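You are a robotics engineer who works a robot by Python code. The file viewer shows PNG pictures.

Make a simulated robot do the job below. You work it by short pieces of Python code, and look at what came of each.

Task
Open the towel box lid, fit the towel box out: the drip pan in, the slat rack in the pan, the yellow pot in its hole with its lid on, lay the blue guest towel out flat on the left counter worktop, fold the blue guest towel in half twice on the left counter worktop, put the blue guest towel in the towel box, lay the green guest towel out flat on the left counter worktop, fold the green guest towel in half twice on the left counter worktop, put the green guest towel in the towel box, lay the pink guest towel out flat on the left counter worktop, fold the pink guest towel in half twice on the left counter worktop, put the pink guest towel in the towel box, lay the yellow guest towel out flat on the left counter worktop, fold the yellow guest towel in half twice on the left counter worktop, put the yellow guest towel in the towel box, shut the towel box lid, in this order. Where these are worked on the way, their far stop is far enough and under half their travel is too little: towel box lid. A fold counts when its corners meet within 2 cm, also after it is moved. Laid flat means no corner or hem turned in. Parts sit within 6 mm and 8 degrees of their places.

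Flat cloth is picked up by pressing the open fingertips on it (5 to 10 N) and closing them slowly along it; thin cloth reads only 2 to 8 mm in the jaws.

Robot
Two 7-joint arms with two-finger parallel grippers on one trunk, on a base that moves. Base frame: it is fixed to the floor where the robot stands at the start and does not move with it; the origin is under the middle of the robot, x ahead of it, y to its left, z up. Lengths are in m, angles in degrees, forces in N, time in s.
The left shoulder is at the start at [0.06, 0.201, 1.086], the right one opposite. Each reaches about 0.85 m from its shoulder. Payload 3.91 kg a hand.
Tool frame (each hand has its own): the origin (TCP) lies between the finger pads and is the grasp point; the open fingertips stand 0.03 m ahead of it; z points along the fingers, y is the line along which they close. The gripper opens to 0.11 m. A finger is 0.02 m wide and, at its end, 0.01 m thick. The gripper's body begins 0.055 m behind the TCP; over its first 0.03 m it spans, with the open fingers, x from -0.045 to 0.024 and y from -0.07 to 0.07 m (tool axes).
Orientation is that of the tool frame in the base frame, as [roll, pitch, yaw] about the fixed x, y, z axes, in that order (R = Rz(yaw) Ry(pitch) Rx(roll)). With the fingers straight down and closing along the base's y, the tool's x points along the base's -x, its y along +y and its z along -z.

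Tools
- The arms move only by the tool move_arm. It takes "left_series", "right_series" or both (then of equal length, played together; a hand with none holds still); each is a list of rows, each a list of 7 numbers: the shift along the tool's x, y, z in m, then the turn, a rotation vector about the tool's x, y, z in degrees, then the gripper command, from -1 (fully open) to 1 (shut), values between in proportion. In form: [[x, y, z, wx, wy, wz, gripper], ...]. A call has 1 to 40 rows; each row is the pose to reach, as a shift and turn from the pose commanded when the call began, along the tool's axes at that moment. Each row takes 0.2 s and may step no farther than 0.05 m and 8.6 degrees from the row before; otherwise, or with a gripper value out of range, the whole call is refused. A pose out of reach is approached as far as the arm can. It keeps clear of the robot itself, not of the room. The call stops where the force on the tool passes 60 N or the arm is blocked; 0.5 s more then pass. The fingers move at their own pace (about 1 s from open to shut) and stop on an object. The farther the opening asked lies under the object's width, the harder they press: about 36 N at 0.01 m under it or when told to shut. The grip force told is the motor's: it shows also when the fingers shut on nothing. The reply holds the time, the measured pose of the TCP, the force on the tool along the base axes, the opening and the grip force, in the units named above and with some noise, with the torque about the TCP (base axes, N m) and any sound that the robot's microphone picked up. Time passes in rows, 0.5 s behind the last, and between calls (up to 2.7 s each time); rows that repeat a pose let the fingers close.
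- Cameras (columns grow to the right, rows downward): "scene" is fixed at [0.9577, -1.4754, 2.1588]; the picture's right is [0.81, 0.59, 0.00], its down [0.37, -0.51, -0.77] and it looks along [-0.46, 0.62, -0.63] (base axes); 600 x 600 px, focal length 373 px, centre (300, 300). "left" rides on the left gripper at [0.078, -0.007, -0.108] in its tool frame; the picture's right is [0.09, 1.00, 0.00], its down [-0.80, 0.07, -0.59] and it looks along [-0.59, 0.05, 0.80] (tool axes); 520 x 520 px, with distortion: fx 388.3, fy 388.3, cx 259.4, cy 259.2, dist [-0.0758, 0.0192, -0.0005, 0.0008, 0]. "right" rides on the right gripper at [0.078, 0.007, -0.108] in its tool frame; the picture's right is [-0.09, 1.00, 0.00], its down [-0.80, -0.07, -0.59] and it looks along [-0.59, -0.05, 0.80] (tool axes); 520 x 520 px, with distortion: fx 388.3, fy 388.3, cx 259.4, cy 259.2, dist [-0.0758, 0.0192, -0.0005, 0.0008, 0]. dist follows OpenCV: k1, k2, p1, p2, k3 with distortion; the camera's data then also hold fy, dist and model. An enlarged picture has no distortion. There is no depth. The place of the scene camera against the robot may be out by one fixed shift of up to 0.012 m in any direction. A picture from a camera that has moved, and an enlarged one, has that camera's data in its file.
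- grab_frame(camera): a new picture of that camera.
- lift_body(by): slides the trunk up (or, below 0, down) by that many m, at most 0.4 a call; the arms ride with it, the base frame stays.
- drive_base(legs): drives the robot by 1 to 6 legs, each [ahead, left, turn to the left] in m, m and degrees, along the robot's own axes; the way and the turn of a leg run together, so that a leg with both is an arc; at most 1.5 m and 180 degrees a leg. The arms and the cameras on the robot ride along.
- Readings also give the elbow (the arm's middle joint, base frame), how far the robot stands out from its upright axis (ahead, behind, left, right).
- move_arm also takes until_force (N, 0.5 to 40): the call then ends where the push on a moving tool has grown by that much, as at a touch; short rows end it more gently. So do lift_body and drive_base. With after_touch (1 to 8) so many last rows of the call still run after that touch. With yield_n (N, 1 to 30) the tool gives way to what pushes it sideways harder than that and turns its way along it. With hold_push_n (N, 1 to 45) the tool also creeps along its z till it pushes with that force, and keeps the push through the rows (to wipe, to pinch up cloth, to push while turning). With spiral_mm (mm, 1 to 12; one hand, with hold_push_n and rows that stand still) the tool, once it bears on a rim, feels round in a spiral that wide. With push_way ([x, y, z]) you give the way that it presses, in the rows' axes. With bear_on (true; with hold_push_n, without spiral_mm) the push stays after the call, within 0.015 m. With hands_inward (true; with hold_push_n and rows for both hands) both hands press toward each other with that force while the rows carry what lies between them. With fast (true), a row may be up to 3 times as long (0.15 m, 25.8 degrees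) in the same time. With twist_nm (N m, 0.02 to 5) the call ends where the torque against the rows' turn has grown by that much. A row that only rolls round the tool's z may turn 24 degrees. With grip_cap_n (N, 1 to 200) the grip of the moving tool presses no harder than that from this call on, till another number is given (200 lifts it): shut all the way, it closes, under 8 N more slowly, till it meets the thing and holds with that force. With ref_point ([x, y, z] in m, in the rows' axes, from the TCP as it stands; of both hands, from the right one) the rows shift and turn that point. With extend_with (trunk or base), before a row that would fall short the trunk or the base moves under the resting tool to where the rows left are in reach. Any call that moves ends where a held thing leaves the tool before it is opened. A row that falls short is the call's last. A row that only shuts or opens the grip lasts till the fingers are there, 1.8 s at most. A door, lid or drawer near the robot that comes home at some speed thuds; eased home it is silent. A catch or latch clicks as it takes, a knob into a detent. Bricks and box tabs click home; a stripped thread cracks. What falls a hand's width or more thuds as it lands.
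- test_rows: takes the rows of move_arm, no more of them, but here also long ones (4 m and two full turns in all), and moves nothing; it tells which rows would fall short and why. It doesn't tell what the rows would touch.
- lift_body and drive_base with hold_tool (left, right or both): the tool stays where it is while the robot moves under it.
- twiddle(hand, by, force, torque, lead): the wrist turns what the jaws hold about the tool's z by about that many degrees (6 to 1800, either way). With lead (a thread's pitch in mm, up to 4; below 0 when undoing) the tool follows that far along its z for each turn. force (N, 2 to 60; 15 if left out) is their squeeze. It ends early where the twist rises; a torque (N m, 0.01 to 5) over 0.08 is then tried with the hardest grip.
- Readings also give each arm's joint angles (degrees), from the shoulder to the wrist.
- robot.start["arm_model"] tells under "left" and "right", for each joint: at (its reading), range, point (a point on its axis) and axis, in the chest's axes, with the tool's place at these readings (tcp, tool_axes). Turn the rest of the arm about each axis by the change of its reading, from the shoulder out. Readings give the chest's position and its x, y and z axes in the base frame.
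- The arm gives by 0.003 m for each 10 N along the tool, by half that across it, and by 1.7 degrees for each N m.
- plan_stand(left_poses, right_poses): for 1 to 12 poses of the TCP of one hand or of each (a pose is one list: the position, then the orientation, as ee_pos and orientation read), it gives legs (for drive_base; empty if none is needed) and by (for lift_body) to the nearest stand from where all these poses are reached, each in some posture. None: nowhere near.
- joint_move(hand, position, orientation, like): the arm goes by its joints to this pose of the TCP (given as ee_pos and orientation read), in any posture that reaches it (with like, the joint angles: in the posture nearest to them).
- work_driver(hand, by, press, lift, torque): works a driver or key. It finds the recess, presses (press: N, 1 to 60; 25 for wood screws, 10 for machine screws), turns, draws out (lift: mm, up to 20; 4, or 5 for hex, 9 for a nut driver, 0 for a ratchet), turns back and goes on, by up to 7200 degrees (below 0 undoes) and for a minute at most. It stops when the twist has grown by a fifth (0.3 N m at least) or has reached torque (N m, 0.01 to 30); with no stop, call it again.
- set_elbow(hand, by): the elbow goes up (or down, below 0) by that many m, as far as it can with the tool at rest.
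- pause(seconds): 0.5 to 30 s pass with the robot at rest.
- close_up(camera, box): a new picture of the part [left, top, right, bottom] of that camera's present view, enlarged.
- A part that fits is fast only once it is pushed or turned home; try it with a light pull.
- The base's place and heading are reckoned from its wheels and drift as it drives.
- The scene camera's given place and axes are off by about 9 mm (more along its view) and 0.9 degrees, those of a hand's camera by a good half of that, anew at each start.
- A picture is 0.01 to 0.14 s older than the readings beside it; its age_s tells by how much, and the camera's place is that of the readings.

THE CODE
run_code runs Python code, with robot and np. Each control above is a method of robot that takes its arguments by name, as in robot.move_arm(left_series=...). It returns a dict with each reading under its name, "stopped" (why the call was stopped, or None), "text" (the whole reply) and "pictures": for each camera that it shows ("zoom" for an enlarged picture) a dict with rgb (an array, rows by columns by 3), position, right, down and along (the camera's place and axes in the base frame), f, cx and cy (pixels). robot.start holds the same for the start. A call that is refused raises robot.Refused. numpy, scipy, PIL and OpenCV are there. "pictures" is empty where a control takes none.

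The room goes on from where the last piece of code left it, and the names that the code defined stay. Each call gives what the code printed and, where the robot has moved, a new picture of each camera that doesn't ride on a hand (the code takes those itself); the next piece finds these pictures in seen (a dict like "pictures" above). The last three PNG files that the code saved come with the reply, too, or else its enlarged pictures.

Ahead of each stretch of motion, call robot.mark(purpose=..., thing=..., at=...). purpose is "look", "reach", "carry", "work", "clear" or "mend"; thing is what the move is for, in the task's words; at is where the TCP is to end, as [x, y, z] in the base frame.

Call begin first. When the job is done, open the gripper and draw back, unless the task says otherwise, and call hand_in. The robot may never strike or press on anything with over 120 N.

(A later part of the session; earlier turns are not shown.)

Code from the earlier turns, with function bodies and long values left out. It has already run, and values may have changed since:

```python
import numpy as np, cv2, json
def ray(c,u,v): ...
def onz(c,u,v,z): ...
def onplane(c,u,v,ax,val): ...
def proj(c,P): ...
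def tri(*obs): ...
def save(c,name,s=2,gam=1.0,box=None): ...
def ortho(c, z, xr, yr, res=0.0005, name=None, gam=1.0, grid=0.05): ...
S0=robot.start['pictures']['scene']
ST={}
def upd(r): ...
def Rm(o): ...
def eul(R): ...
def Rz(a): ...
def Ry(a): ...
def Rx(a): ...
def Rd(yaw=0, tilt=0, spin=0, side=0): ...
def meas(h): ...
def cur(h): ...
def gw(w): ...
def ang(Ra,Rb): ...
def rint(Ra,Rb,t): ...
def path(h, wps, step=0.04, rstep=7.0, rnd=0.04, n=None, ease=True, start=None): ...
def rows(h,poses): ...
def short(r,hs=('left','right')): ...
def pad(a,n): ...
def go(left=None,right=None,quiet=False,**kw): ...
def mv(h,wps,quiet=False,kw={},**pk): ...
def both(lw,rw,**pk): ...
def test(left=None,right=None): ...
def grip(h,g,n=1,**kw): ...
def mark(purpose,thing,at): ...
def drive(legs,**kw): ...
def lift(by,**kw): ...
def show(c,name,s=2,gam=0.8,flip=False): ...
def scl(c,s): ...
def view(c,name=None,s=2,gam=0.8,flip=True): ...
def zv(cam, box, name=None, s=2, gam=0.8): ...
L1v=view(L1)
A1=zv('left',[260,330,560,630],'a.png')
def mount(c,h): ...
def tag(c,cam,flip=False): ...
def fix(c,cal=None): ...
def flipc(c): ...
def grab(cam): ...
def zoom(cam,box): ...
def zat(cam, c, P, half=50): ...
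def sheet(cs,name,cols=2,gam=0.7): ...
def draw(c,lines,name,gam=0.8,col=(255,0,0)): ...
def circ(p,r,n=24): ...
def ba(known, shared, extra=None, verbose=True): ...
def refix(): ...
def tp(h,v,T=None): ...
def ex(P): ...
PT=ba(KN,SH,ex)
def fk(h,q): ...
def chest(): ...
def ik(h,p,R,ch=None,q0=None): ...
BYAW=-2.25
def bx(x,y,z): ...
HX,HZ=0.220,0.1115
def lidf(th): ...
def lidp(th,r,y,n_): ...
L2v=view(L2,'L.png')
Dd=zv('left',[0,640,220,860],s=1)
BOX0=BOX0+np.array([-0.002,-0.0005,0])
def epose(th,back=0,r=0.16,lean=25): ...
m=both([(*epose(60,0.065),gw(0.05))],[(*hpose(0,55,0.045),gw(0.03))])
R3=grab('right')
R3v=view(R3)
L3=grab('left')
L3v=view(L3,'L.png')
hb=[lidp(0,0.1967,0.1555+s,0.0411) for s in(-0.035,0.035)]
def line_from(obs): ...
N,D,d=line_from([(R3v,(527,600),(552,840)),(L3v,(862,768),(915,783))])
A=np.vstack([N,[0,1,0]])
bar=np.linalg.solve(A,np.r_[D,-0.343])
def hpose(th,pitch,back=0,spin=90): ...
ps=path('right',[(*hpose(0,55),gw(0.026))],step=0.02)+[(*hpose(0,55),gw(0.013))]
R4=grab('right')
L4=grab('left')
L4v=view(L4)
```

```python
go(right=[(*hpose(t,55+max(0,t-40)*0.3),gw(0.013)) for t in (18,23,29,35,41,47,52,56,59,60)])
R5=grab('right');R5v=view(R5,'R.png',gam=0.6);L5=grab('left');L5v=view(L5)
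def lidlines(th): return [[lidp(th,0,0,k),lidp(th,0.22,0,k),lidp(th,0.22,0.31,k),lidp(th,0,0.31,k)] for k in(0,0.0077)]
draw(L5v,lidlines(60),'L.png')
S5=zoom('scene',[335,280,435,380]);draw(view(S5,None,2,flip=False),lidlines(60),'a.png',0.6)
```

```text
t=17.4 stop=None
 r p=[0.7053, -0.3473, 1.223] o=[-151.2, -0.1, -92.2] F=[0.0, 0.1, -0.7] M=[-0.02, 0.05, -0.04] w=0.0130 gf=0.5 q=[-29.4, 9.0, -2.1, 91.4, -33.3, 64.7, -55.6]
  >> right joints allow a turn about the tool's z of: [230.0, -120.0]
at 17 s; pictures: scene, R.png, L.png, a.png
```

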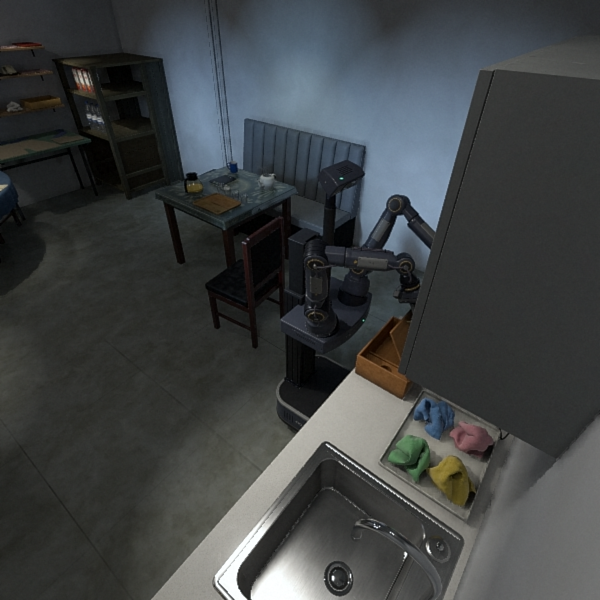

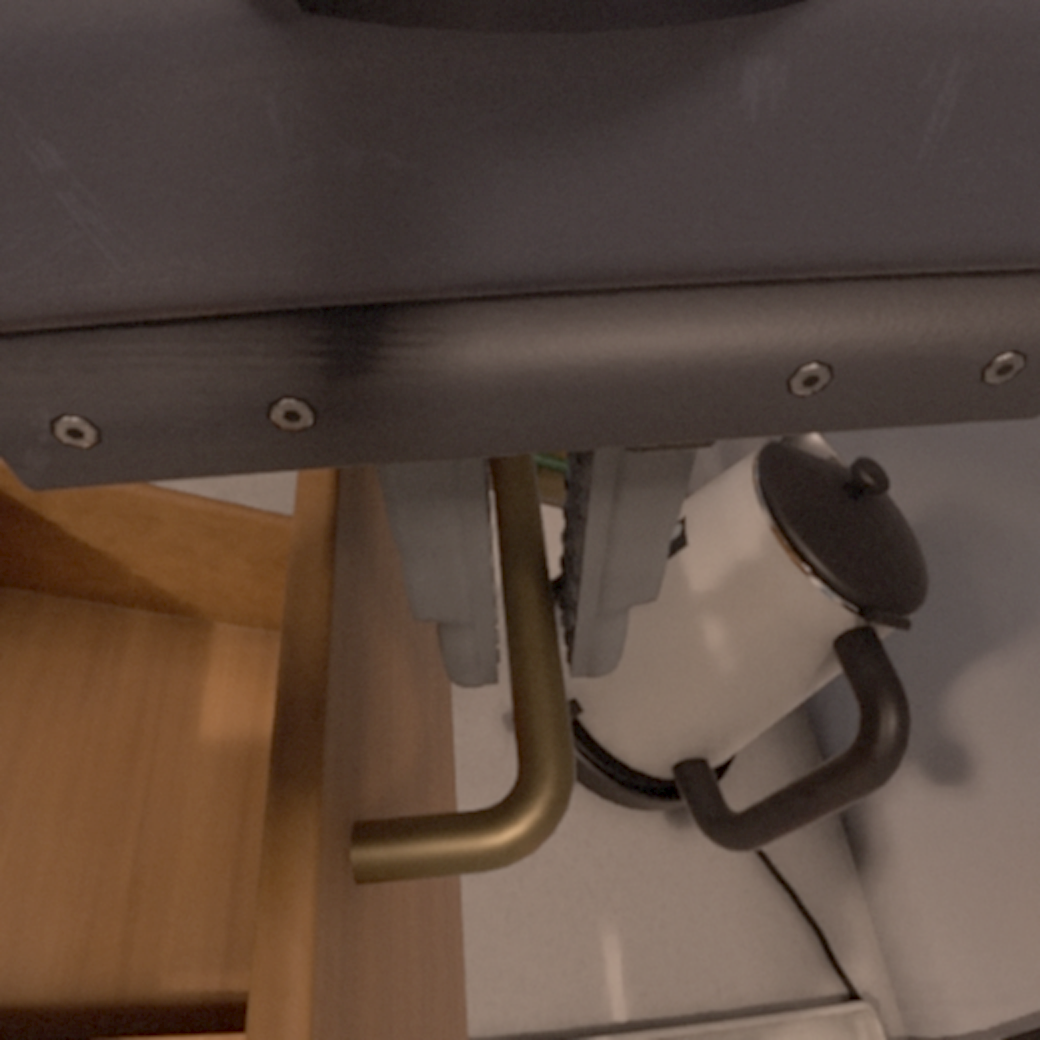

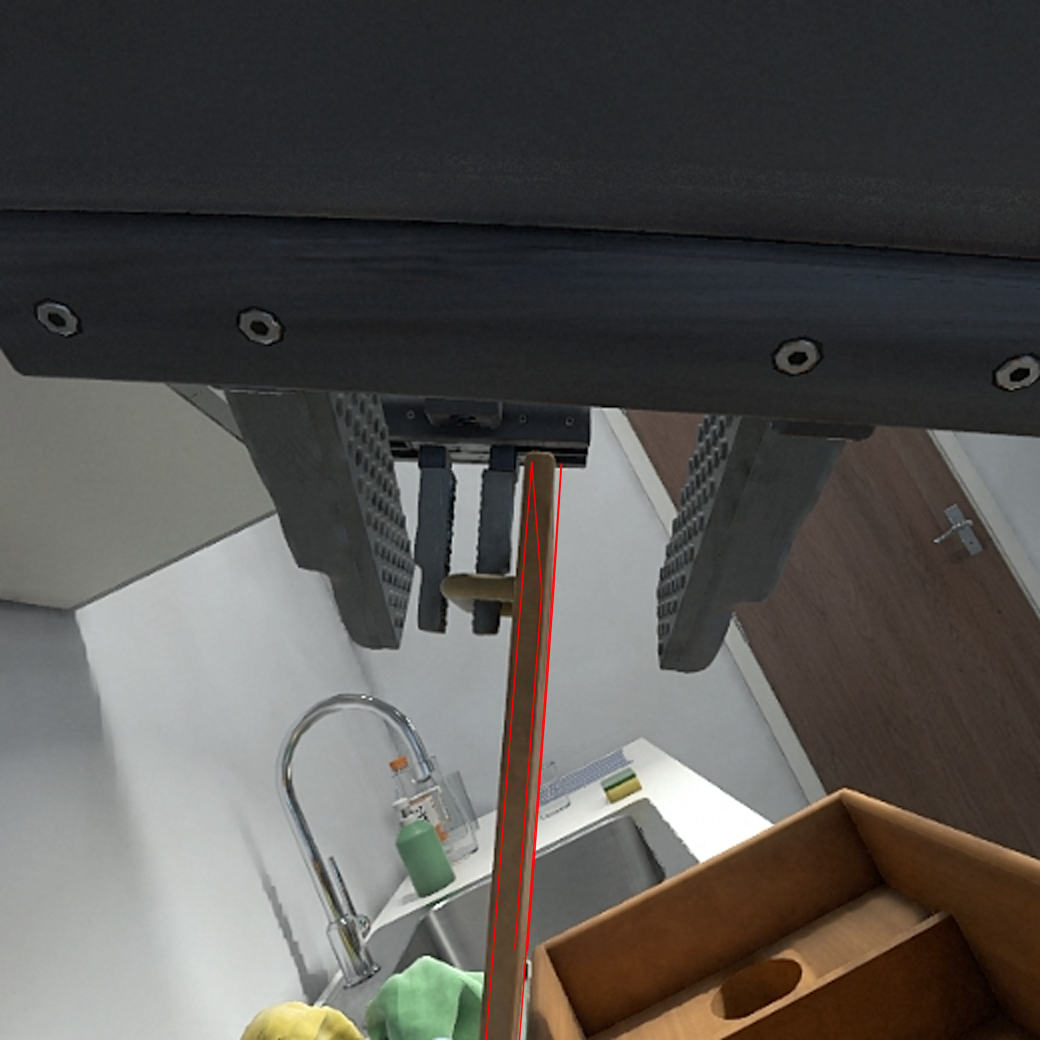

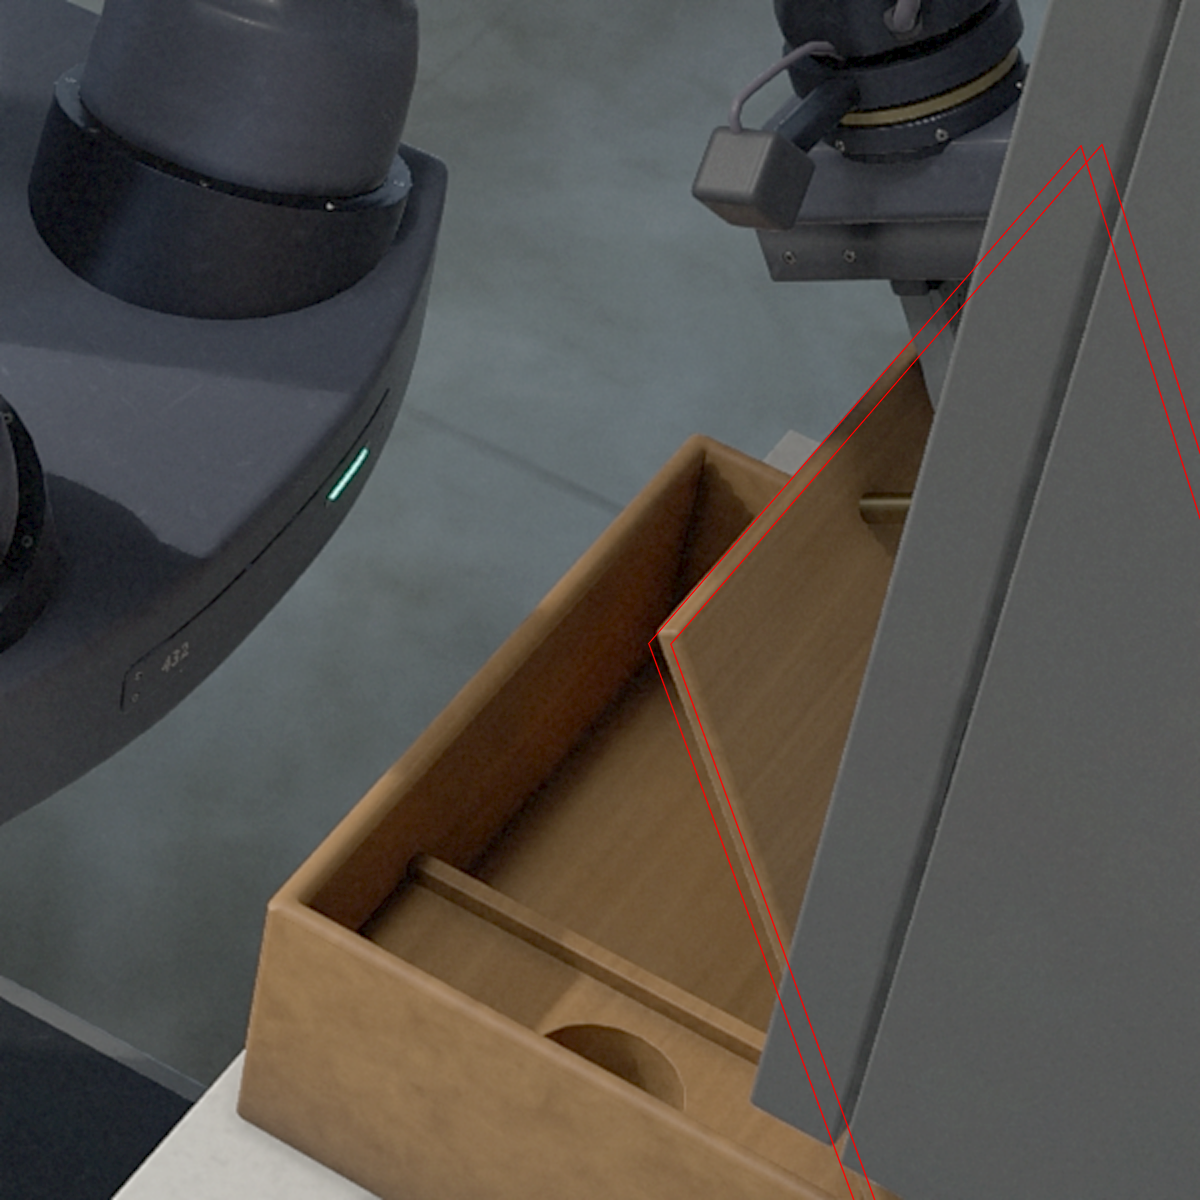

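```python
def epose(th,back=0,r=0.16,lean=25):
    e,n,a=lidf(th); l=np.radians(lean); zt=-a*np.cos(l)-e*np.sin(l); R=np.stack([np.cross(n,zt),n,zt],1)
    return lidp(th,r,0.31,0.0055)-zt*(0.006+back),R
mark('reach','towel box lid',epose(60)[0])
go(left=path('left',[(*epose(60,0.02),gw(0.04)),(*epose(60),gw(0.02))],step=0.025)+[(*epose(60),gw(0.013))])
pr=hpose(60,61,0.04)
rw=[(*hpose(60,61,0.012),gw(0.019)),(*pr,gw(0.022)),([0.56,-0.42,1.29],Rd(BYAW,12,50),gw(0.03))]
rp=path('right',rw,step=0.03)
lp=[(*epose(60),gw(0.013))]*4+[(*epose(t),gw(0.013)) for t in(62,66,71,76,81,86,90,93,95)]
print(len(rp),len(lp)); test(left=lp,right=rp)
test(left=[(*epose(t),gw(0.013)) for t in range(65,121,5)])
```

```text
t=19.3 stop=None
 l p=[0.7021, -0.188, 1.163] o=[126.1, 51.8, 40.6] F=[-0.7, 0.8, 0.0] M=[-0.03, -0.05, 0.07] w=0.0130 gf=0.0 q=[-1.9, 20.6, 7.2, 103.0, 58.3, 51.6, -141.7]
  >> left joints allow a turn about the tool's z of: [30.0, -320.0]
9 13
every row is in reach
every row is in reach
at 19 s; pictures: scene
```

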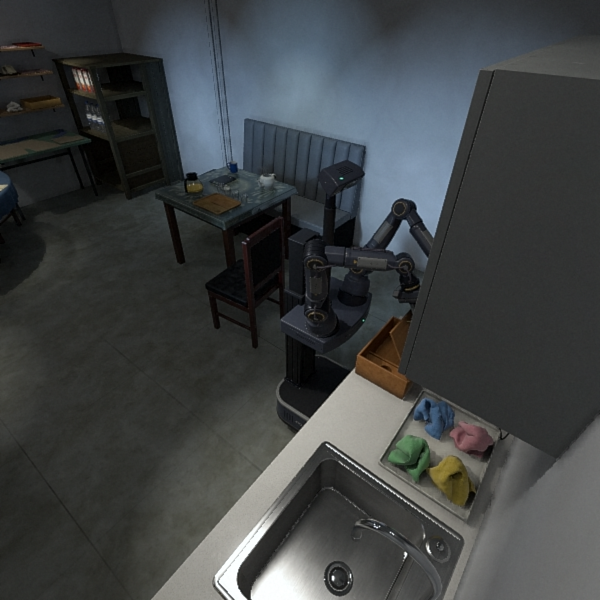

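```python
rw=[(*hpose(60,61,0.012),gw(0.019)),(*pr,gw(0.022)),([0.57,-0.38,1.26],Rd(BYAW,2,0),gw(0.04))]
rp=path('right',rw,step=0.02,rstep=7.5)
lp=[(*epose(60),gw(0.013))]*5+[(*epose(t),gw(0.013)) for t in(61.5,64,67.5,71,75,79,83,86,89,91,92)]
print(len(rp),len(lp))
mark('work','towel box lid',epose(100)[0])
go(left=lp,right=rp)
r=go(left=[(*epose(t),gw(0.013)) for t in np.arange(93.5,118,1.5)],until_force=3.0)
p,_=meas('left'); d=Rz(-BYAW)@(p-bx(HX,0,HZ)); print('theta',np.degrees(np.arctan2(d[2],-d[0]))-np.degrees(np.arctan2(0.0055,0.1625)))
R6=grab('right');R6v=view(R6,'R.png',gam=0.6);L6=grab('left');L6v=view(L6,'L.png')
```

```text
16 16
t=23.1 stop=None
 l p=[0.7904, -0.1913, 1.1814] o=[-175.5, 65.2, 91.8] F=[-0.8, 0.4, 0.1] M=[0.0, -0.06, 0.11] w=0.0130 gf=0.0 q=[-6.4, 39.4, 1.3, 67.5, 46.2, 75.2, -95.9]
 r p=[0.5698, -0.3798, 1.2602] o=[179.8, 1.9, 177.8] F=[0.2, 0.0, -0.1] M=[0.01, 0.03, 0.01] w=0.0403 gf=0.0 q=[-32.6, 0.5, -3.4, 87.5, -18.5, 99.7, 28.5]
  >> left joints allow a turn about the tool's z of: [80.0, -270.0] | right joints allow a turn about the tool's z of: [140.0, -200.0]
t=25.2 stop=stopped in row 8 (left hand): the force on the tool changed by as much as was asked; the commanded pose now lies on the row's line, as far along as the tool got
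 l p=[0.8152, -0.1924, 1.1786] o=[-153.7, 62.6, 111.5] F=[-0.9, 0.7, 0.2] M=[-0.01, -0.08, 0.12] w=0.0130 gf=0.1 q=[-6.4, 46.9, 0.6, 54.9, 45.7, 83.3, -83.7]
  >> left joints allow a turn about the tool's z of: [100.0, -260.0] | stopped in row 8 (left hand): the force on the tool changed by as much as was asked; the commanded pose now lies on the row's line, as far along as the tool got
theta 100.32447089318393
at 25 s; pictures: scene, R.png, L.png
```

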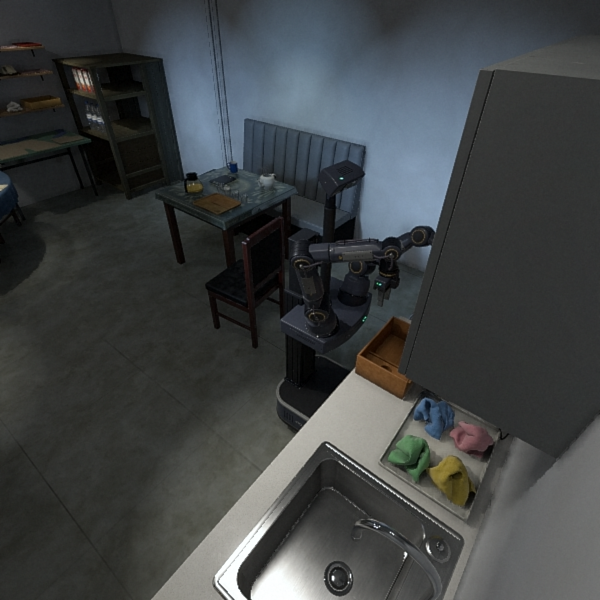

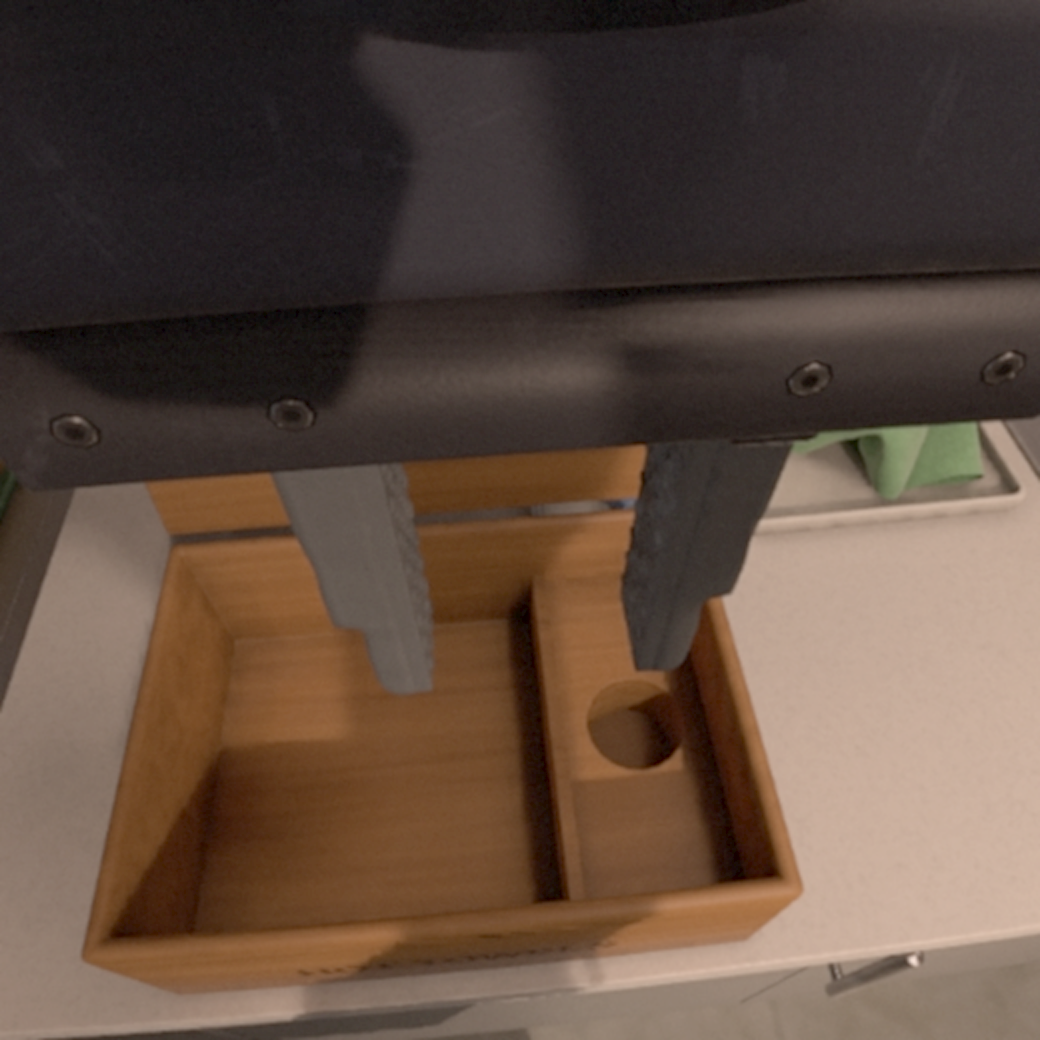

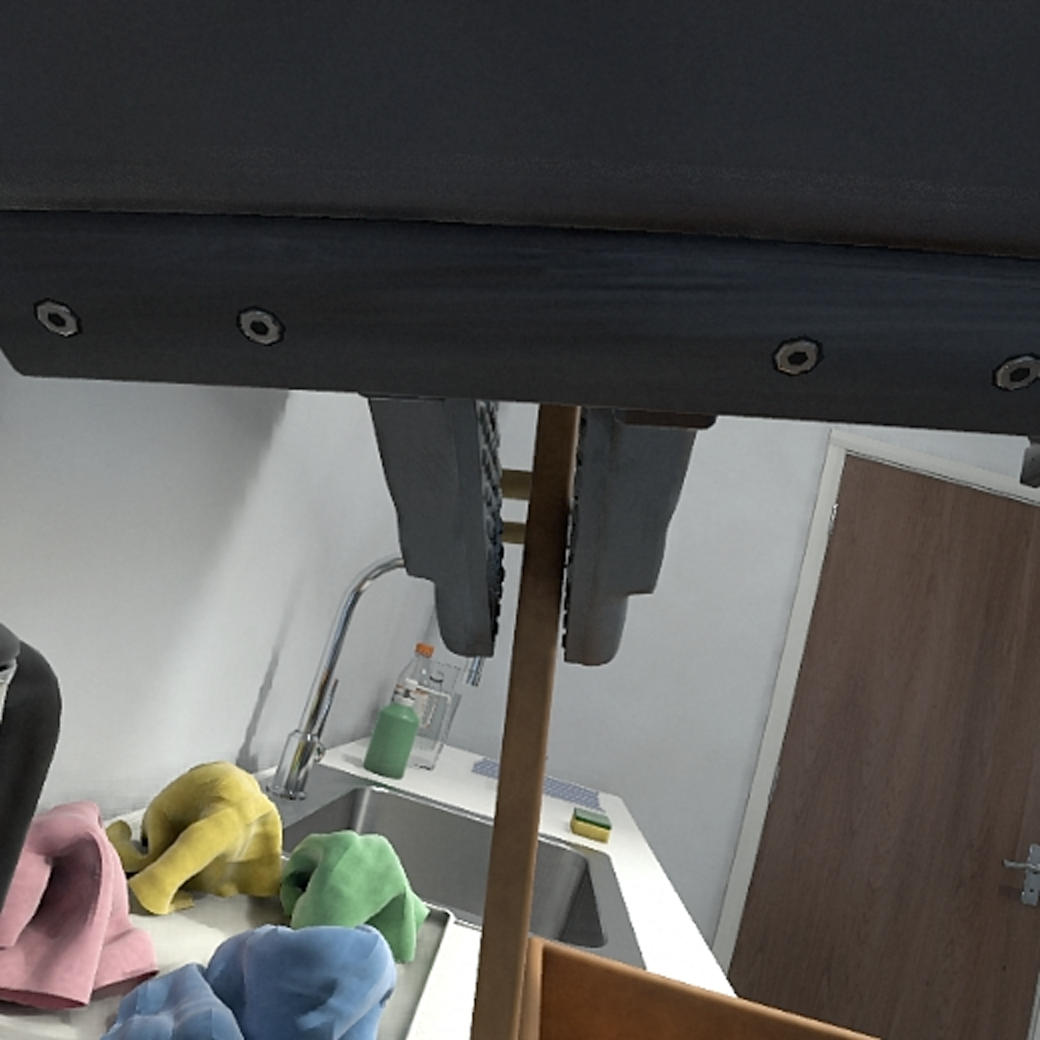

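```python
Ea=zv('right',[60,500,560,1000],'a.png',gam=0.6); Eb=zv('right',[420,480,860,920],'b.png',gam=0.6)
S6=view(zoom('scene',[345,305,425,385]),'c.png',2,0.55,False)
def tob(p): return Rz(-BYAW)@(np.array(p)-BOX0)
```

```text
at 25 s; pictures: a.png, b.png, c.png
```

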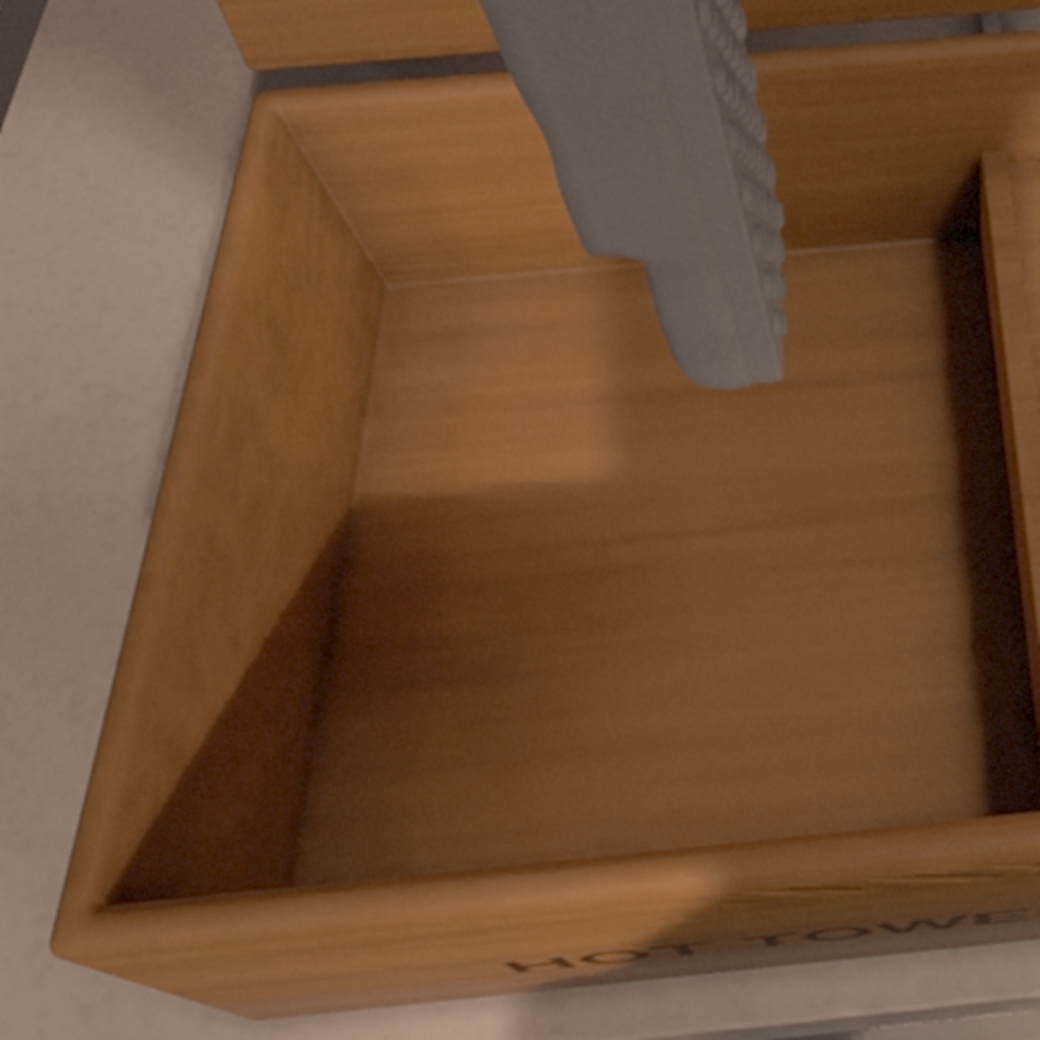

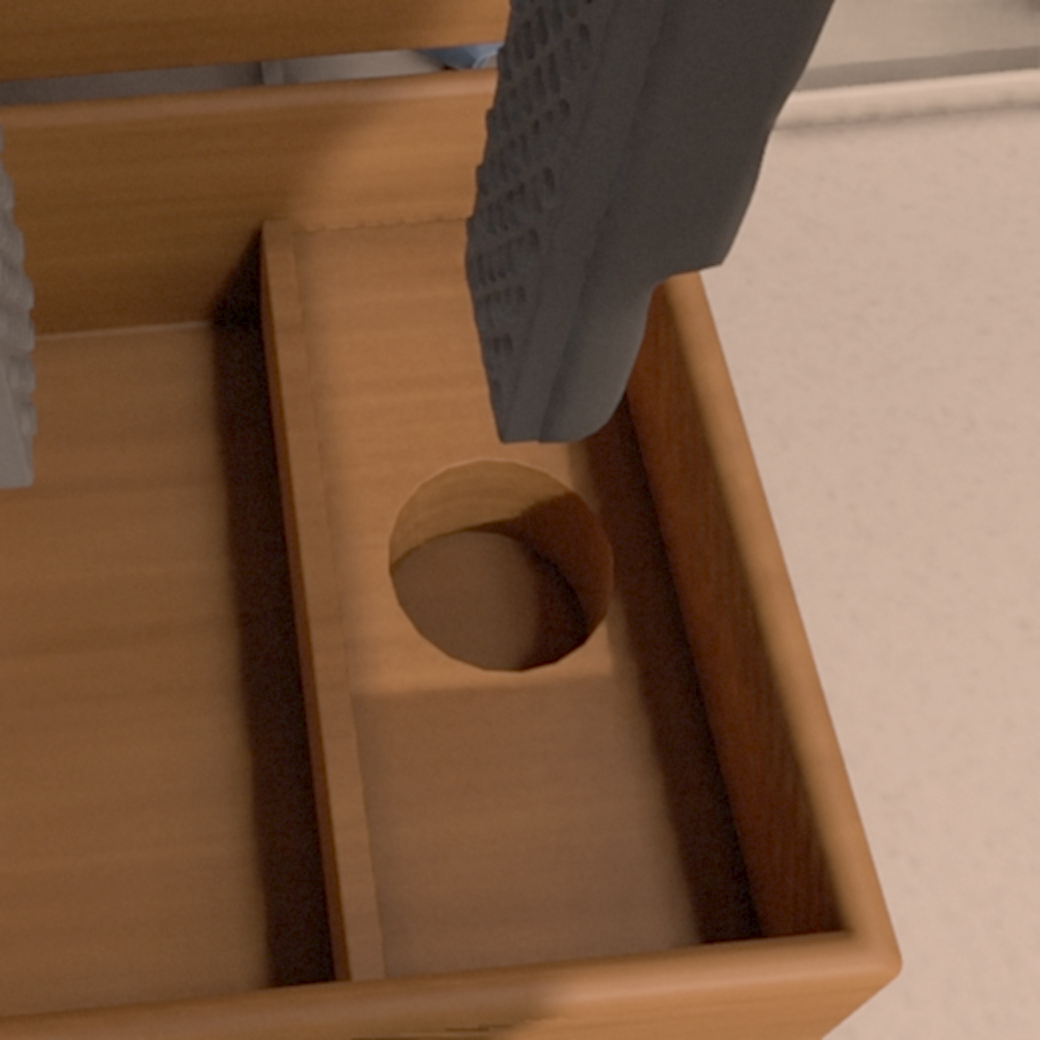

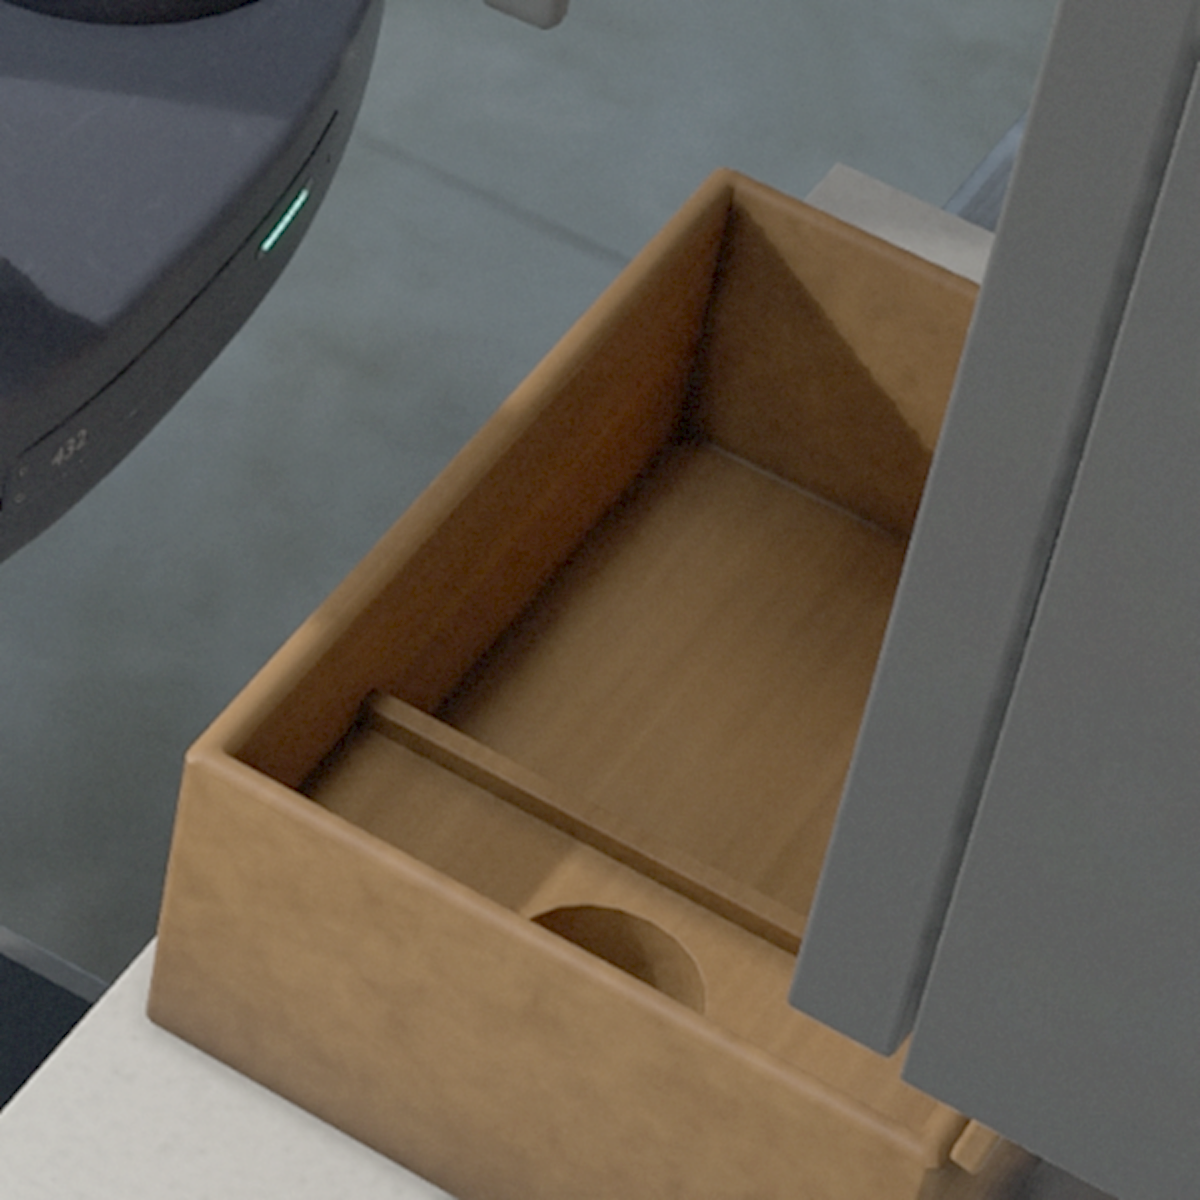

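```python
zr=0.9074+0.110
print('outer FL',tob(onz(Ea,50,950,zr-0.001)),'inner FL',tob(onz(Ea,103,907,zr)),'outer BL',tob(onz(Ea,258,92,zr)),'inner BL',tob(onz(Ea,277,113,zr-0.002)))
print('outer FR',tob(onz(Eb,903,968,zr-0.001)),'inner FR',tob(onz(Eb,848,931,zr)))
for zz in(0.006,0.008,0.01): print('floor BL',zz,tob(onz(Ea,388,288,0.9074+zz)),tob(onz(Ea,292,885,0.9074+zz)),tob(onz(Eb,215,323,0.9074+zz)))
for zz in(0.05,0.055,0.06,0.065): print('div',zz,tob(onz(Eb,265,221,0.9074+zz)),tob(onz(Eb,290,220,0.9074+zz)),tob(onz(Eb,351,979,0.9074+zz)),tob(onz(Eb,385,977,0.9074+zz)))
print('div scene',tob(onplane(S6,375,689,0,bx(0.008,0.09,0)[0])-[0.002,0,0]),tob(onplane(S6,362,722,0,bx(0.008,0.09,0)[0])-[0.002,0,0]))
print('hole',tob(tri((Eb,501,564),(L5v,757,988))[0]),tri((Eb,501,564),(L5v,757,988))[1])
for zz in(0.045,0.05,0.055): print('hole',zz,[tob(onz(Eb,u,v,0.9074+zz))[:2] for u,v in((389,560),(613,570),(492,459),(515,671))],tob(onz(Eb,400,226,0.9074+zz)))
print('hole floor',tob(onz(Eb,470,531,0.9074+0.008)),tob(onz(Eb,470,531,0.9074+0.015)))
print('pan',tri((A1,290,438),(L2v,55,601)),tri((A1,800,962),(Dd,903-520,958-520)))
```

```text
outer FL [0.0034 0.3084 0.109 ] inner FL [0.0101 0.2992 0.11  ] outer BL [0.2192 0.3076 0.11  ] inner BL [0.2126 0.3017 0.108 ]
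outer FR [0.0036 0.0013 0.109 ] inner FR [0.0105 0.0097 0.11  ]
floor BL 0.006 [0.2129 0.3007 0.006 ] [0.0321 0.3008 0.006 ] [0.214  0.1126 0.006 ]
floor BL 0.008 [0.2117 0.2999 0.008 ] [0.0317 0.3001 0.008 ] [0.2128 0.1127 0.008 ]
floor BL 0.01 [0.2105 0.2991 0.01  ] [0.0313 0.2993 0.01  ] [0.2116 0.1127 0.01  ]
div 0.05 [0.2193 0.0972 0.05  ] [0.219  0.0901 0.05  ] [0.0231 0.0982 0.05  ] [0.0228 0.0909 0.05  ]
div 0.055 [0.2159 0.0975 0.055 ] [0.2156 0.0905 0.055 ] [0.0221 0.0985 0.055 ] [0.0218 0.0913 0.055 ]
div 0.06 [0.2125 0.0979 0.06  ] [0.2122 0.091  0.06  ] [0.021  0.0989 0.06  ] [0.0208 0.0918 0.06  ]
div 0.065 [0.2091 0.0982 0.065 ] [0.2088 0.0914 0.065 ] [0.02   0.0992 0.065 ] [0.0197 0.0922 0.065 ]
div scene [0.0054 0.1042 0.0535] [0.0057 0.0988 0.0443]
hole [0.1087 0.0509 0.0553] [0.0014, 0.0014]
hole 0.045 [array([0.1182, 0.0761]), array([0.1104, 0.0212]), array([0.1431, 0.0457]), array([0.0875, 0.0501])] [0.2173 0.0588 0.045 ]
hole 0.05 [array([0.116 , 0.0767]), array([0.1083, 0.0225]), array([0.1406, 0.0467]), array([0.0857, 0.051 ])] [0.214  0.0596 0.05  ]
hole 0.055 [array([0.1139, 0.0773]), array([0.1063, 0.0237]), array([0.1382, 0.0476]), array([0.084 , 0.0519])] [0.2106 0.0604 0.055 ]
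hole floor [0.1403 0.0485 0.008 ] [0.1372 0.0496 0.015 ]
pan (array([0.9979, 0.4572, 0.871 ]), [0.0026, 0.0026]) (array([0.8   , 0.2716, 0.8683]), [0.0006, 0.0006])
at 25 s; pictures: none, as the robot has not moved
```

```python
THO=100.3
lw=[(*epose(THO-0.7,0.015),gw(0.024)),(*epose(THO-0.7,0.065),gw(0.03)),([0.64,-0.03,1.25],Rd(0,6),gw(0.04))]
lp=path('left',lw,step=0.03,rstep=7.5); test(left=lp)
mark('clear','towel box lid',[0.64,-0.03,1.25])
go(left=lp)
mark('reach','drip pan',[0.67,0.44,1.25])
r=drive([[0.03,0.47,0]])
L7=grab('left');R7=grab('right')
L7v=view(L7,'L.png');R7v=view(R7,'R.png',gam=0.7)
```

```text
every row is in reach
t=29.3 stop=None
 l p=[0.6409, -0.0297, 1.2528] o=[180.0, 5.2, 180.0] F=[-0.2, 0.1, -0.2] M=[0.0, -0.03, -0.01] w=0.0400 gf=0.0 q=[-40.2, 9.5, -18.4, 79.8, -17.7, 93.6, 20.8]
  >> left joints allow a turn about the tool's z of: [190.0, -150.0]
t=32.4 stop=None
 l p=[0.6791, 0.4285, 1.2522] o=[180.0, 5.2, 179.0] F=[-0.1, -0.3, -0.2] M=[0.04, -0.01, 0.0] w=0.0400 gf=0.1 q=[-40.1, 9.5, -18.4, 79.8, -17.6, 93.5, 20.7]
 r p=[0.6027, 0.0797, 1.2603] o=[179.8, 1.9, 177.1] F=[0.3, 0.1, 0.0] M=[-0.01, 0.04, 0.0] w=0.0403 gf=0.1 q=[-32.5, 0.6, -3.5, 87.4, -18.5, 99.6, 28.3]
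[0.2626, 0.2615, -1.3] [0.45, 0.29, 0.35, 0.39] [0.264, 0.2644, 1.0854]
at 32 s; pictures: scene, L.png, R.png
```

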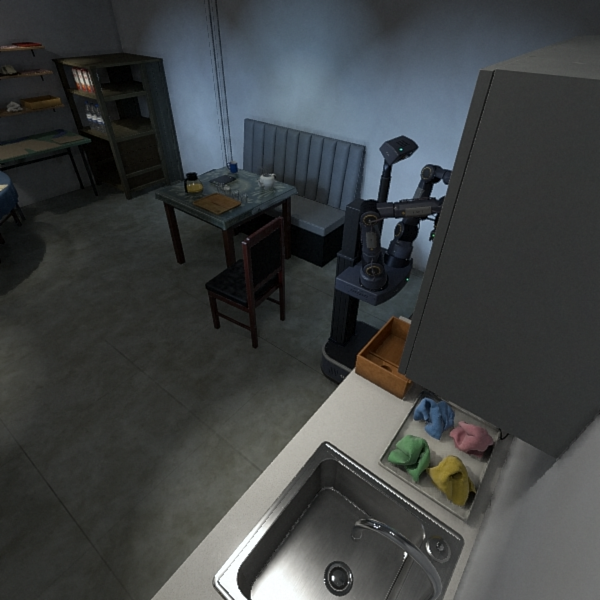

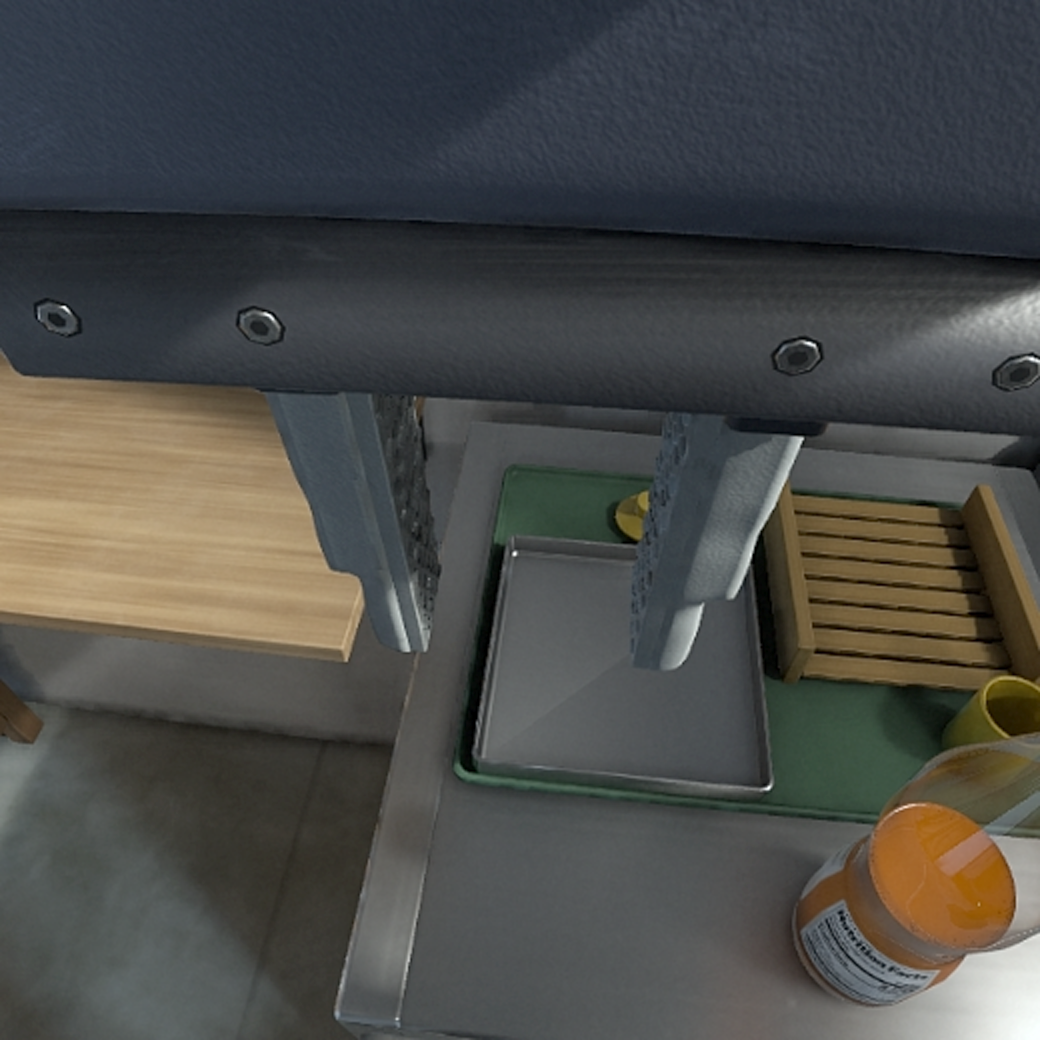

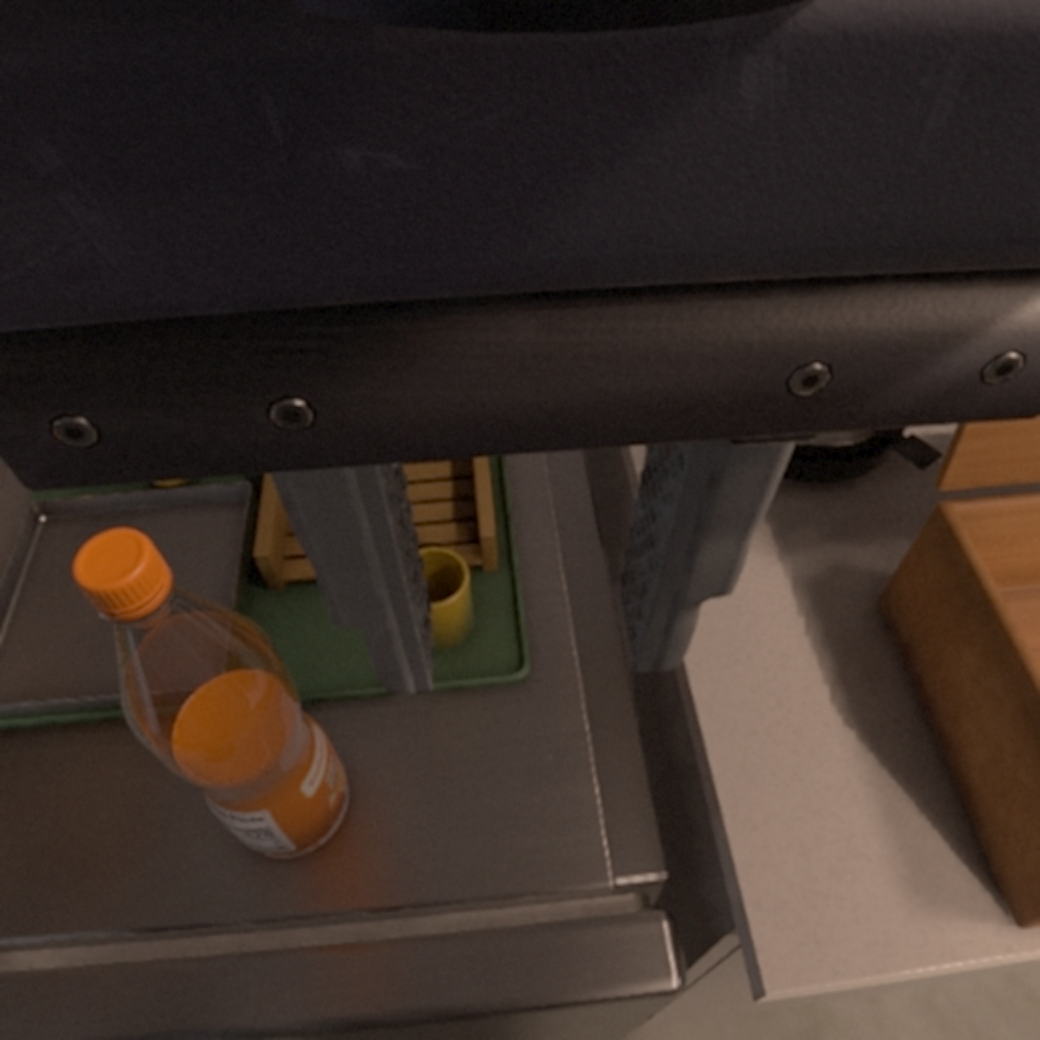

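```python
Fa=zv('left',[450,500,790,840],'a.png'); Fb=zv('left',[740,460,1040,760],'b.png'); Fc=zv('right',[220,400,560,740],'c.png',gam=0.6)
print('seamL',onz(L7v,399,1021,0.844),PT['seamL'],'seamR',onz(R7v,614,879,0.844),PT['seamR'],'cnt',onz(R7v,765,992,0.9073),PT['cnt'])
print('shelf',tri((L2v,64,458),(L1v,296,393)))
for zz in(0.75,0.85,0.95): print(onz(L7v,346,652,zz),onz(L7v,0,612,zz),onz(L1v,0,498,zz),onz(L1v,100,510,zz))
```

```text
seamL [0.656  0.4936 0.844 ] [0.6558 0.493  0.844 ] seamR [0.6381 0.0194 0.844 ] [0.6364 0.0197 0.8439] cnt [ 0.5558 -0.0387  0.9073] [ 0.5546 -0.0406  0.9073]
shelf (array([1.2594, 0.6095, 0.7959]), [0.0189, 0.0189])
[0.9519 0.6017 0.75  ] [0.9669 0.9445 0.75  ] [1.0182 0.9317 0.75  ] [1.0103 0.7891 0.75  ]
[0.8923 0.5726 0.85  ] [0.9048 0.8587 0.85  ] [0.9129 0.8202 0.85  ] [0.9062 0.6998 0.85  ]
[0.8327 0.5436 0.95  ] [0.8427 0.773  0.95  ] [0.8076 0.7086 0.95  ] [0.8021 0.6104 0.95  ]
at 32 s; pictures: a.png, b.png, c.png
```

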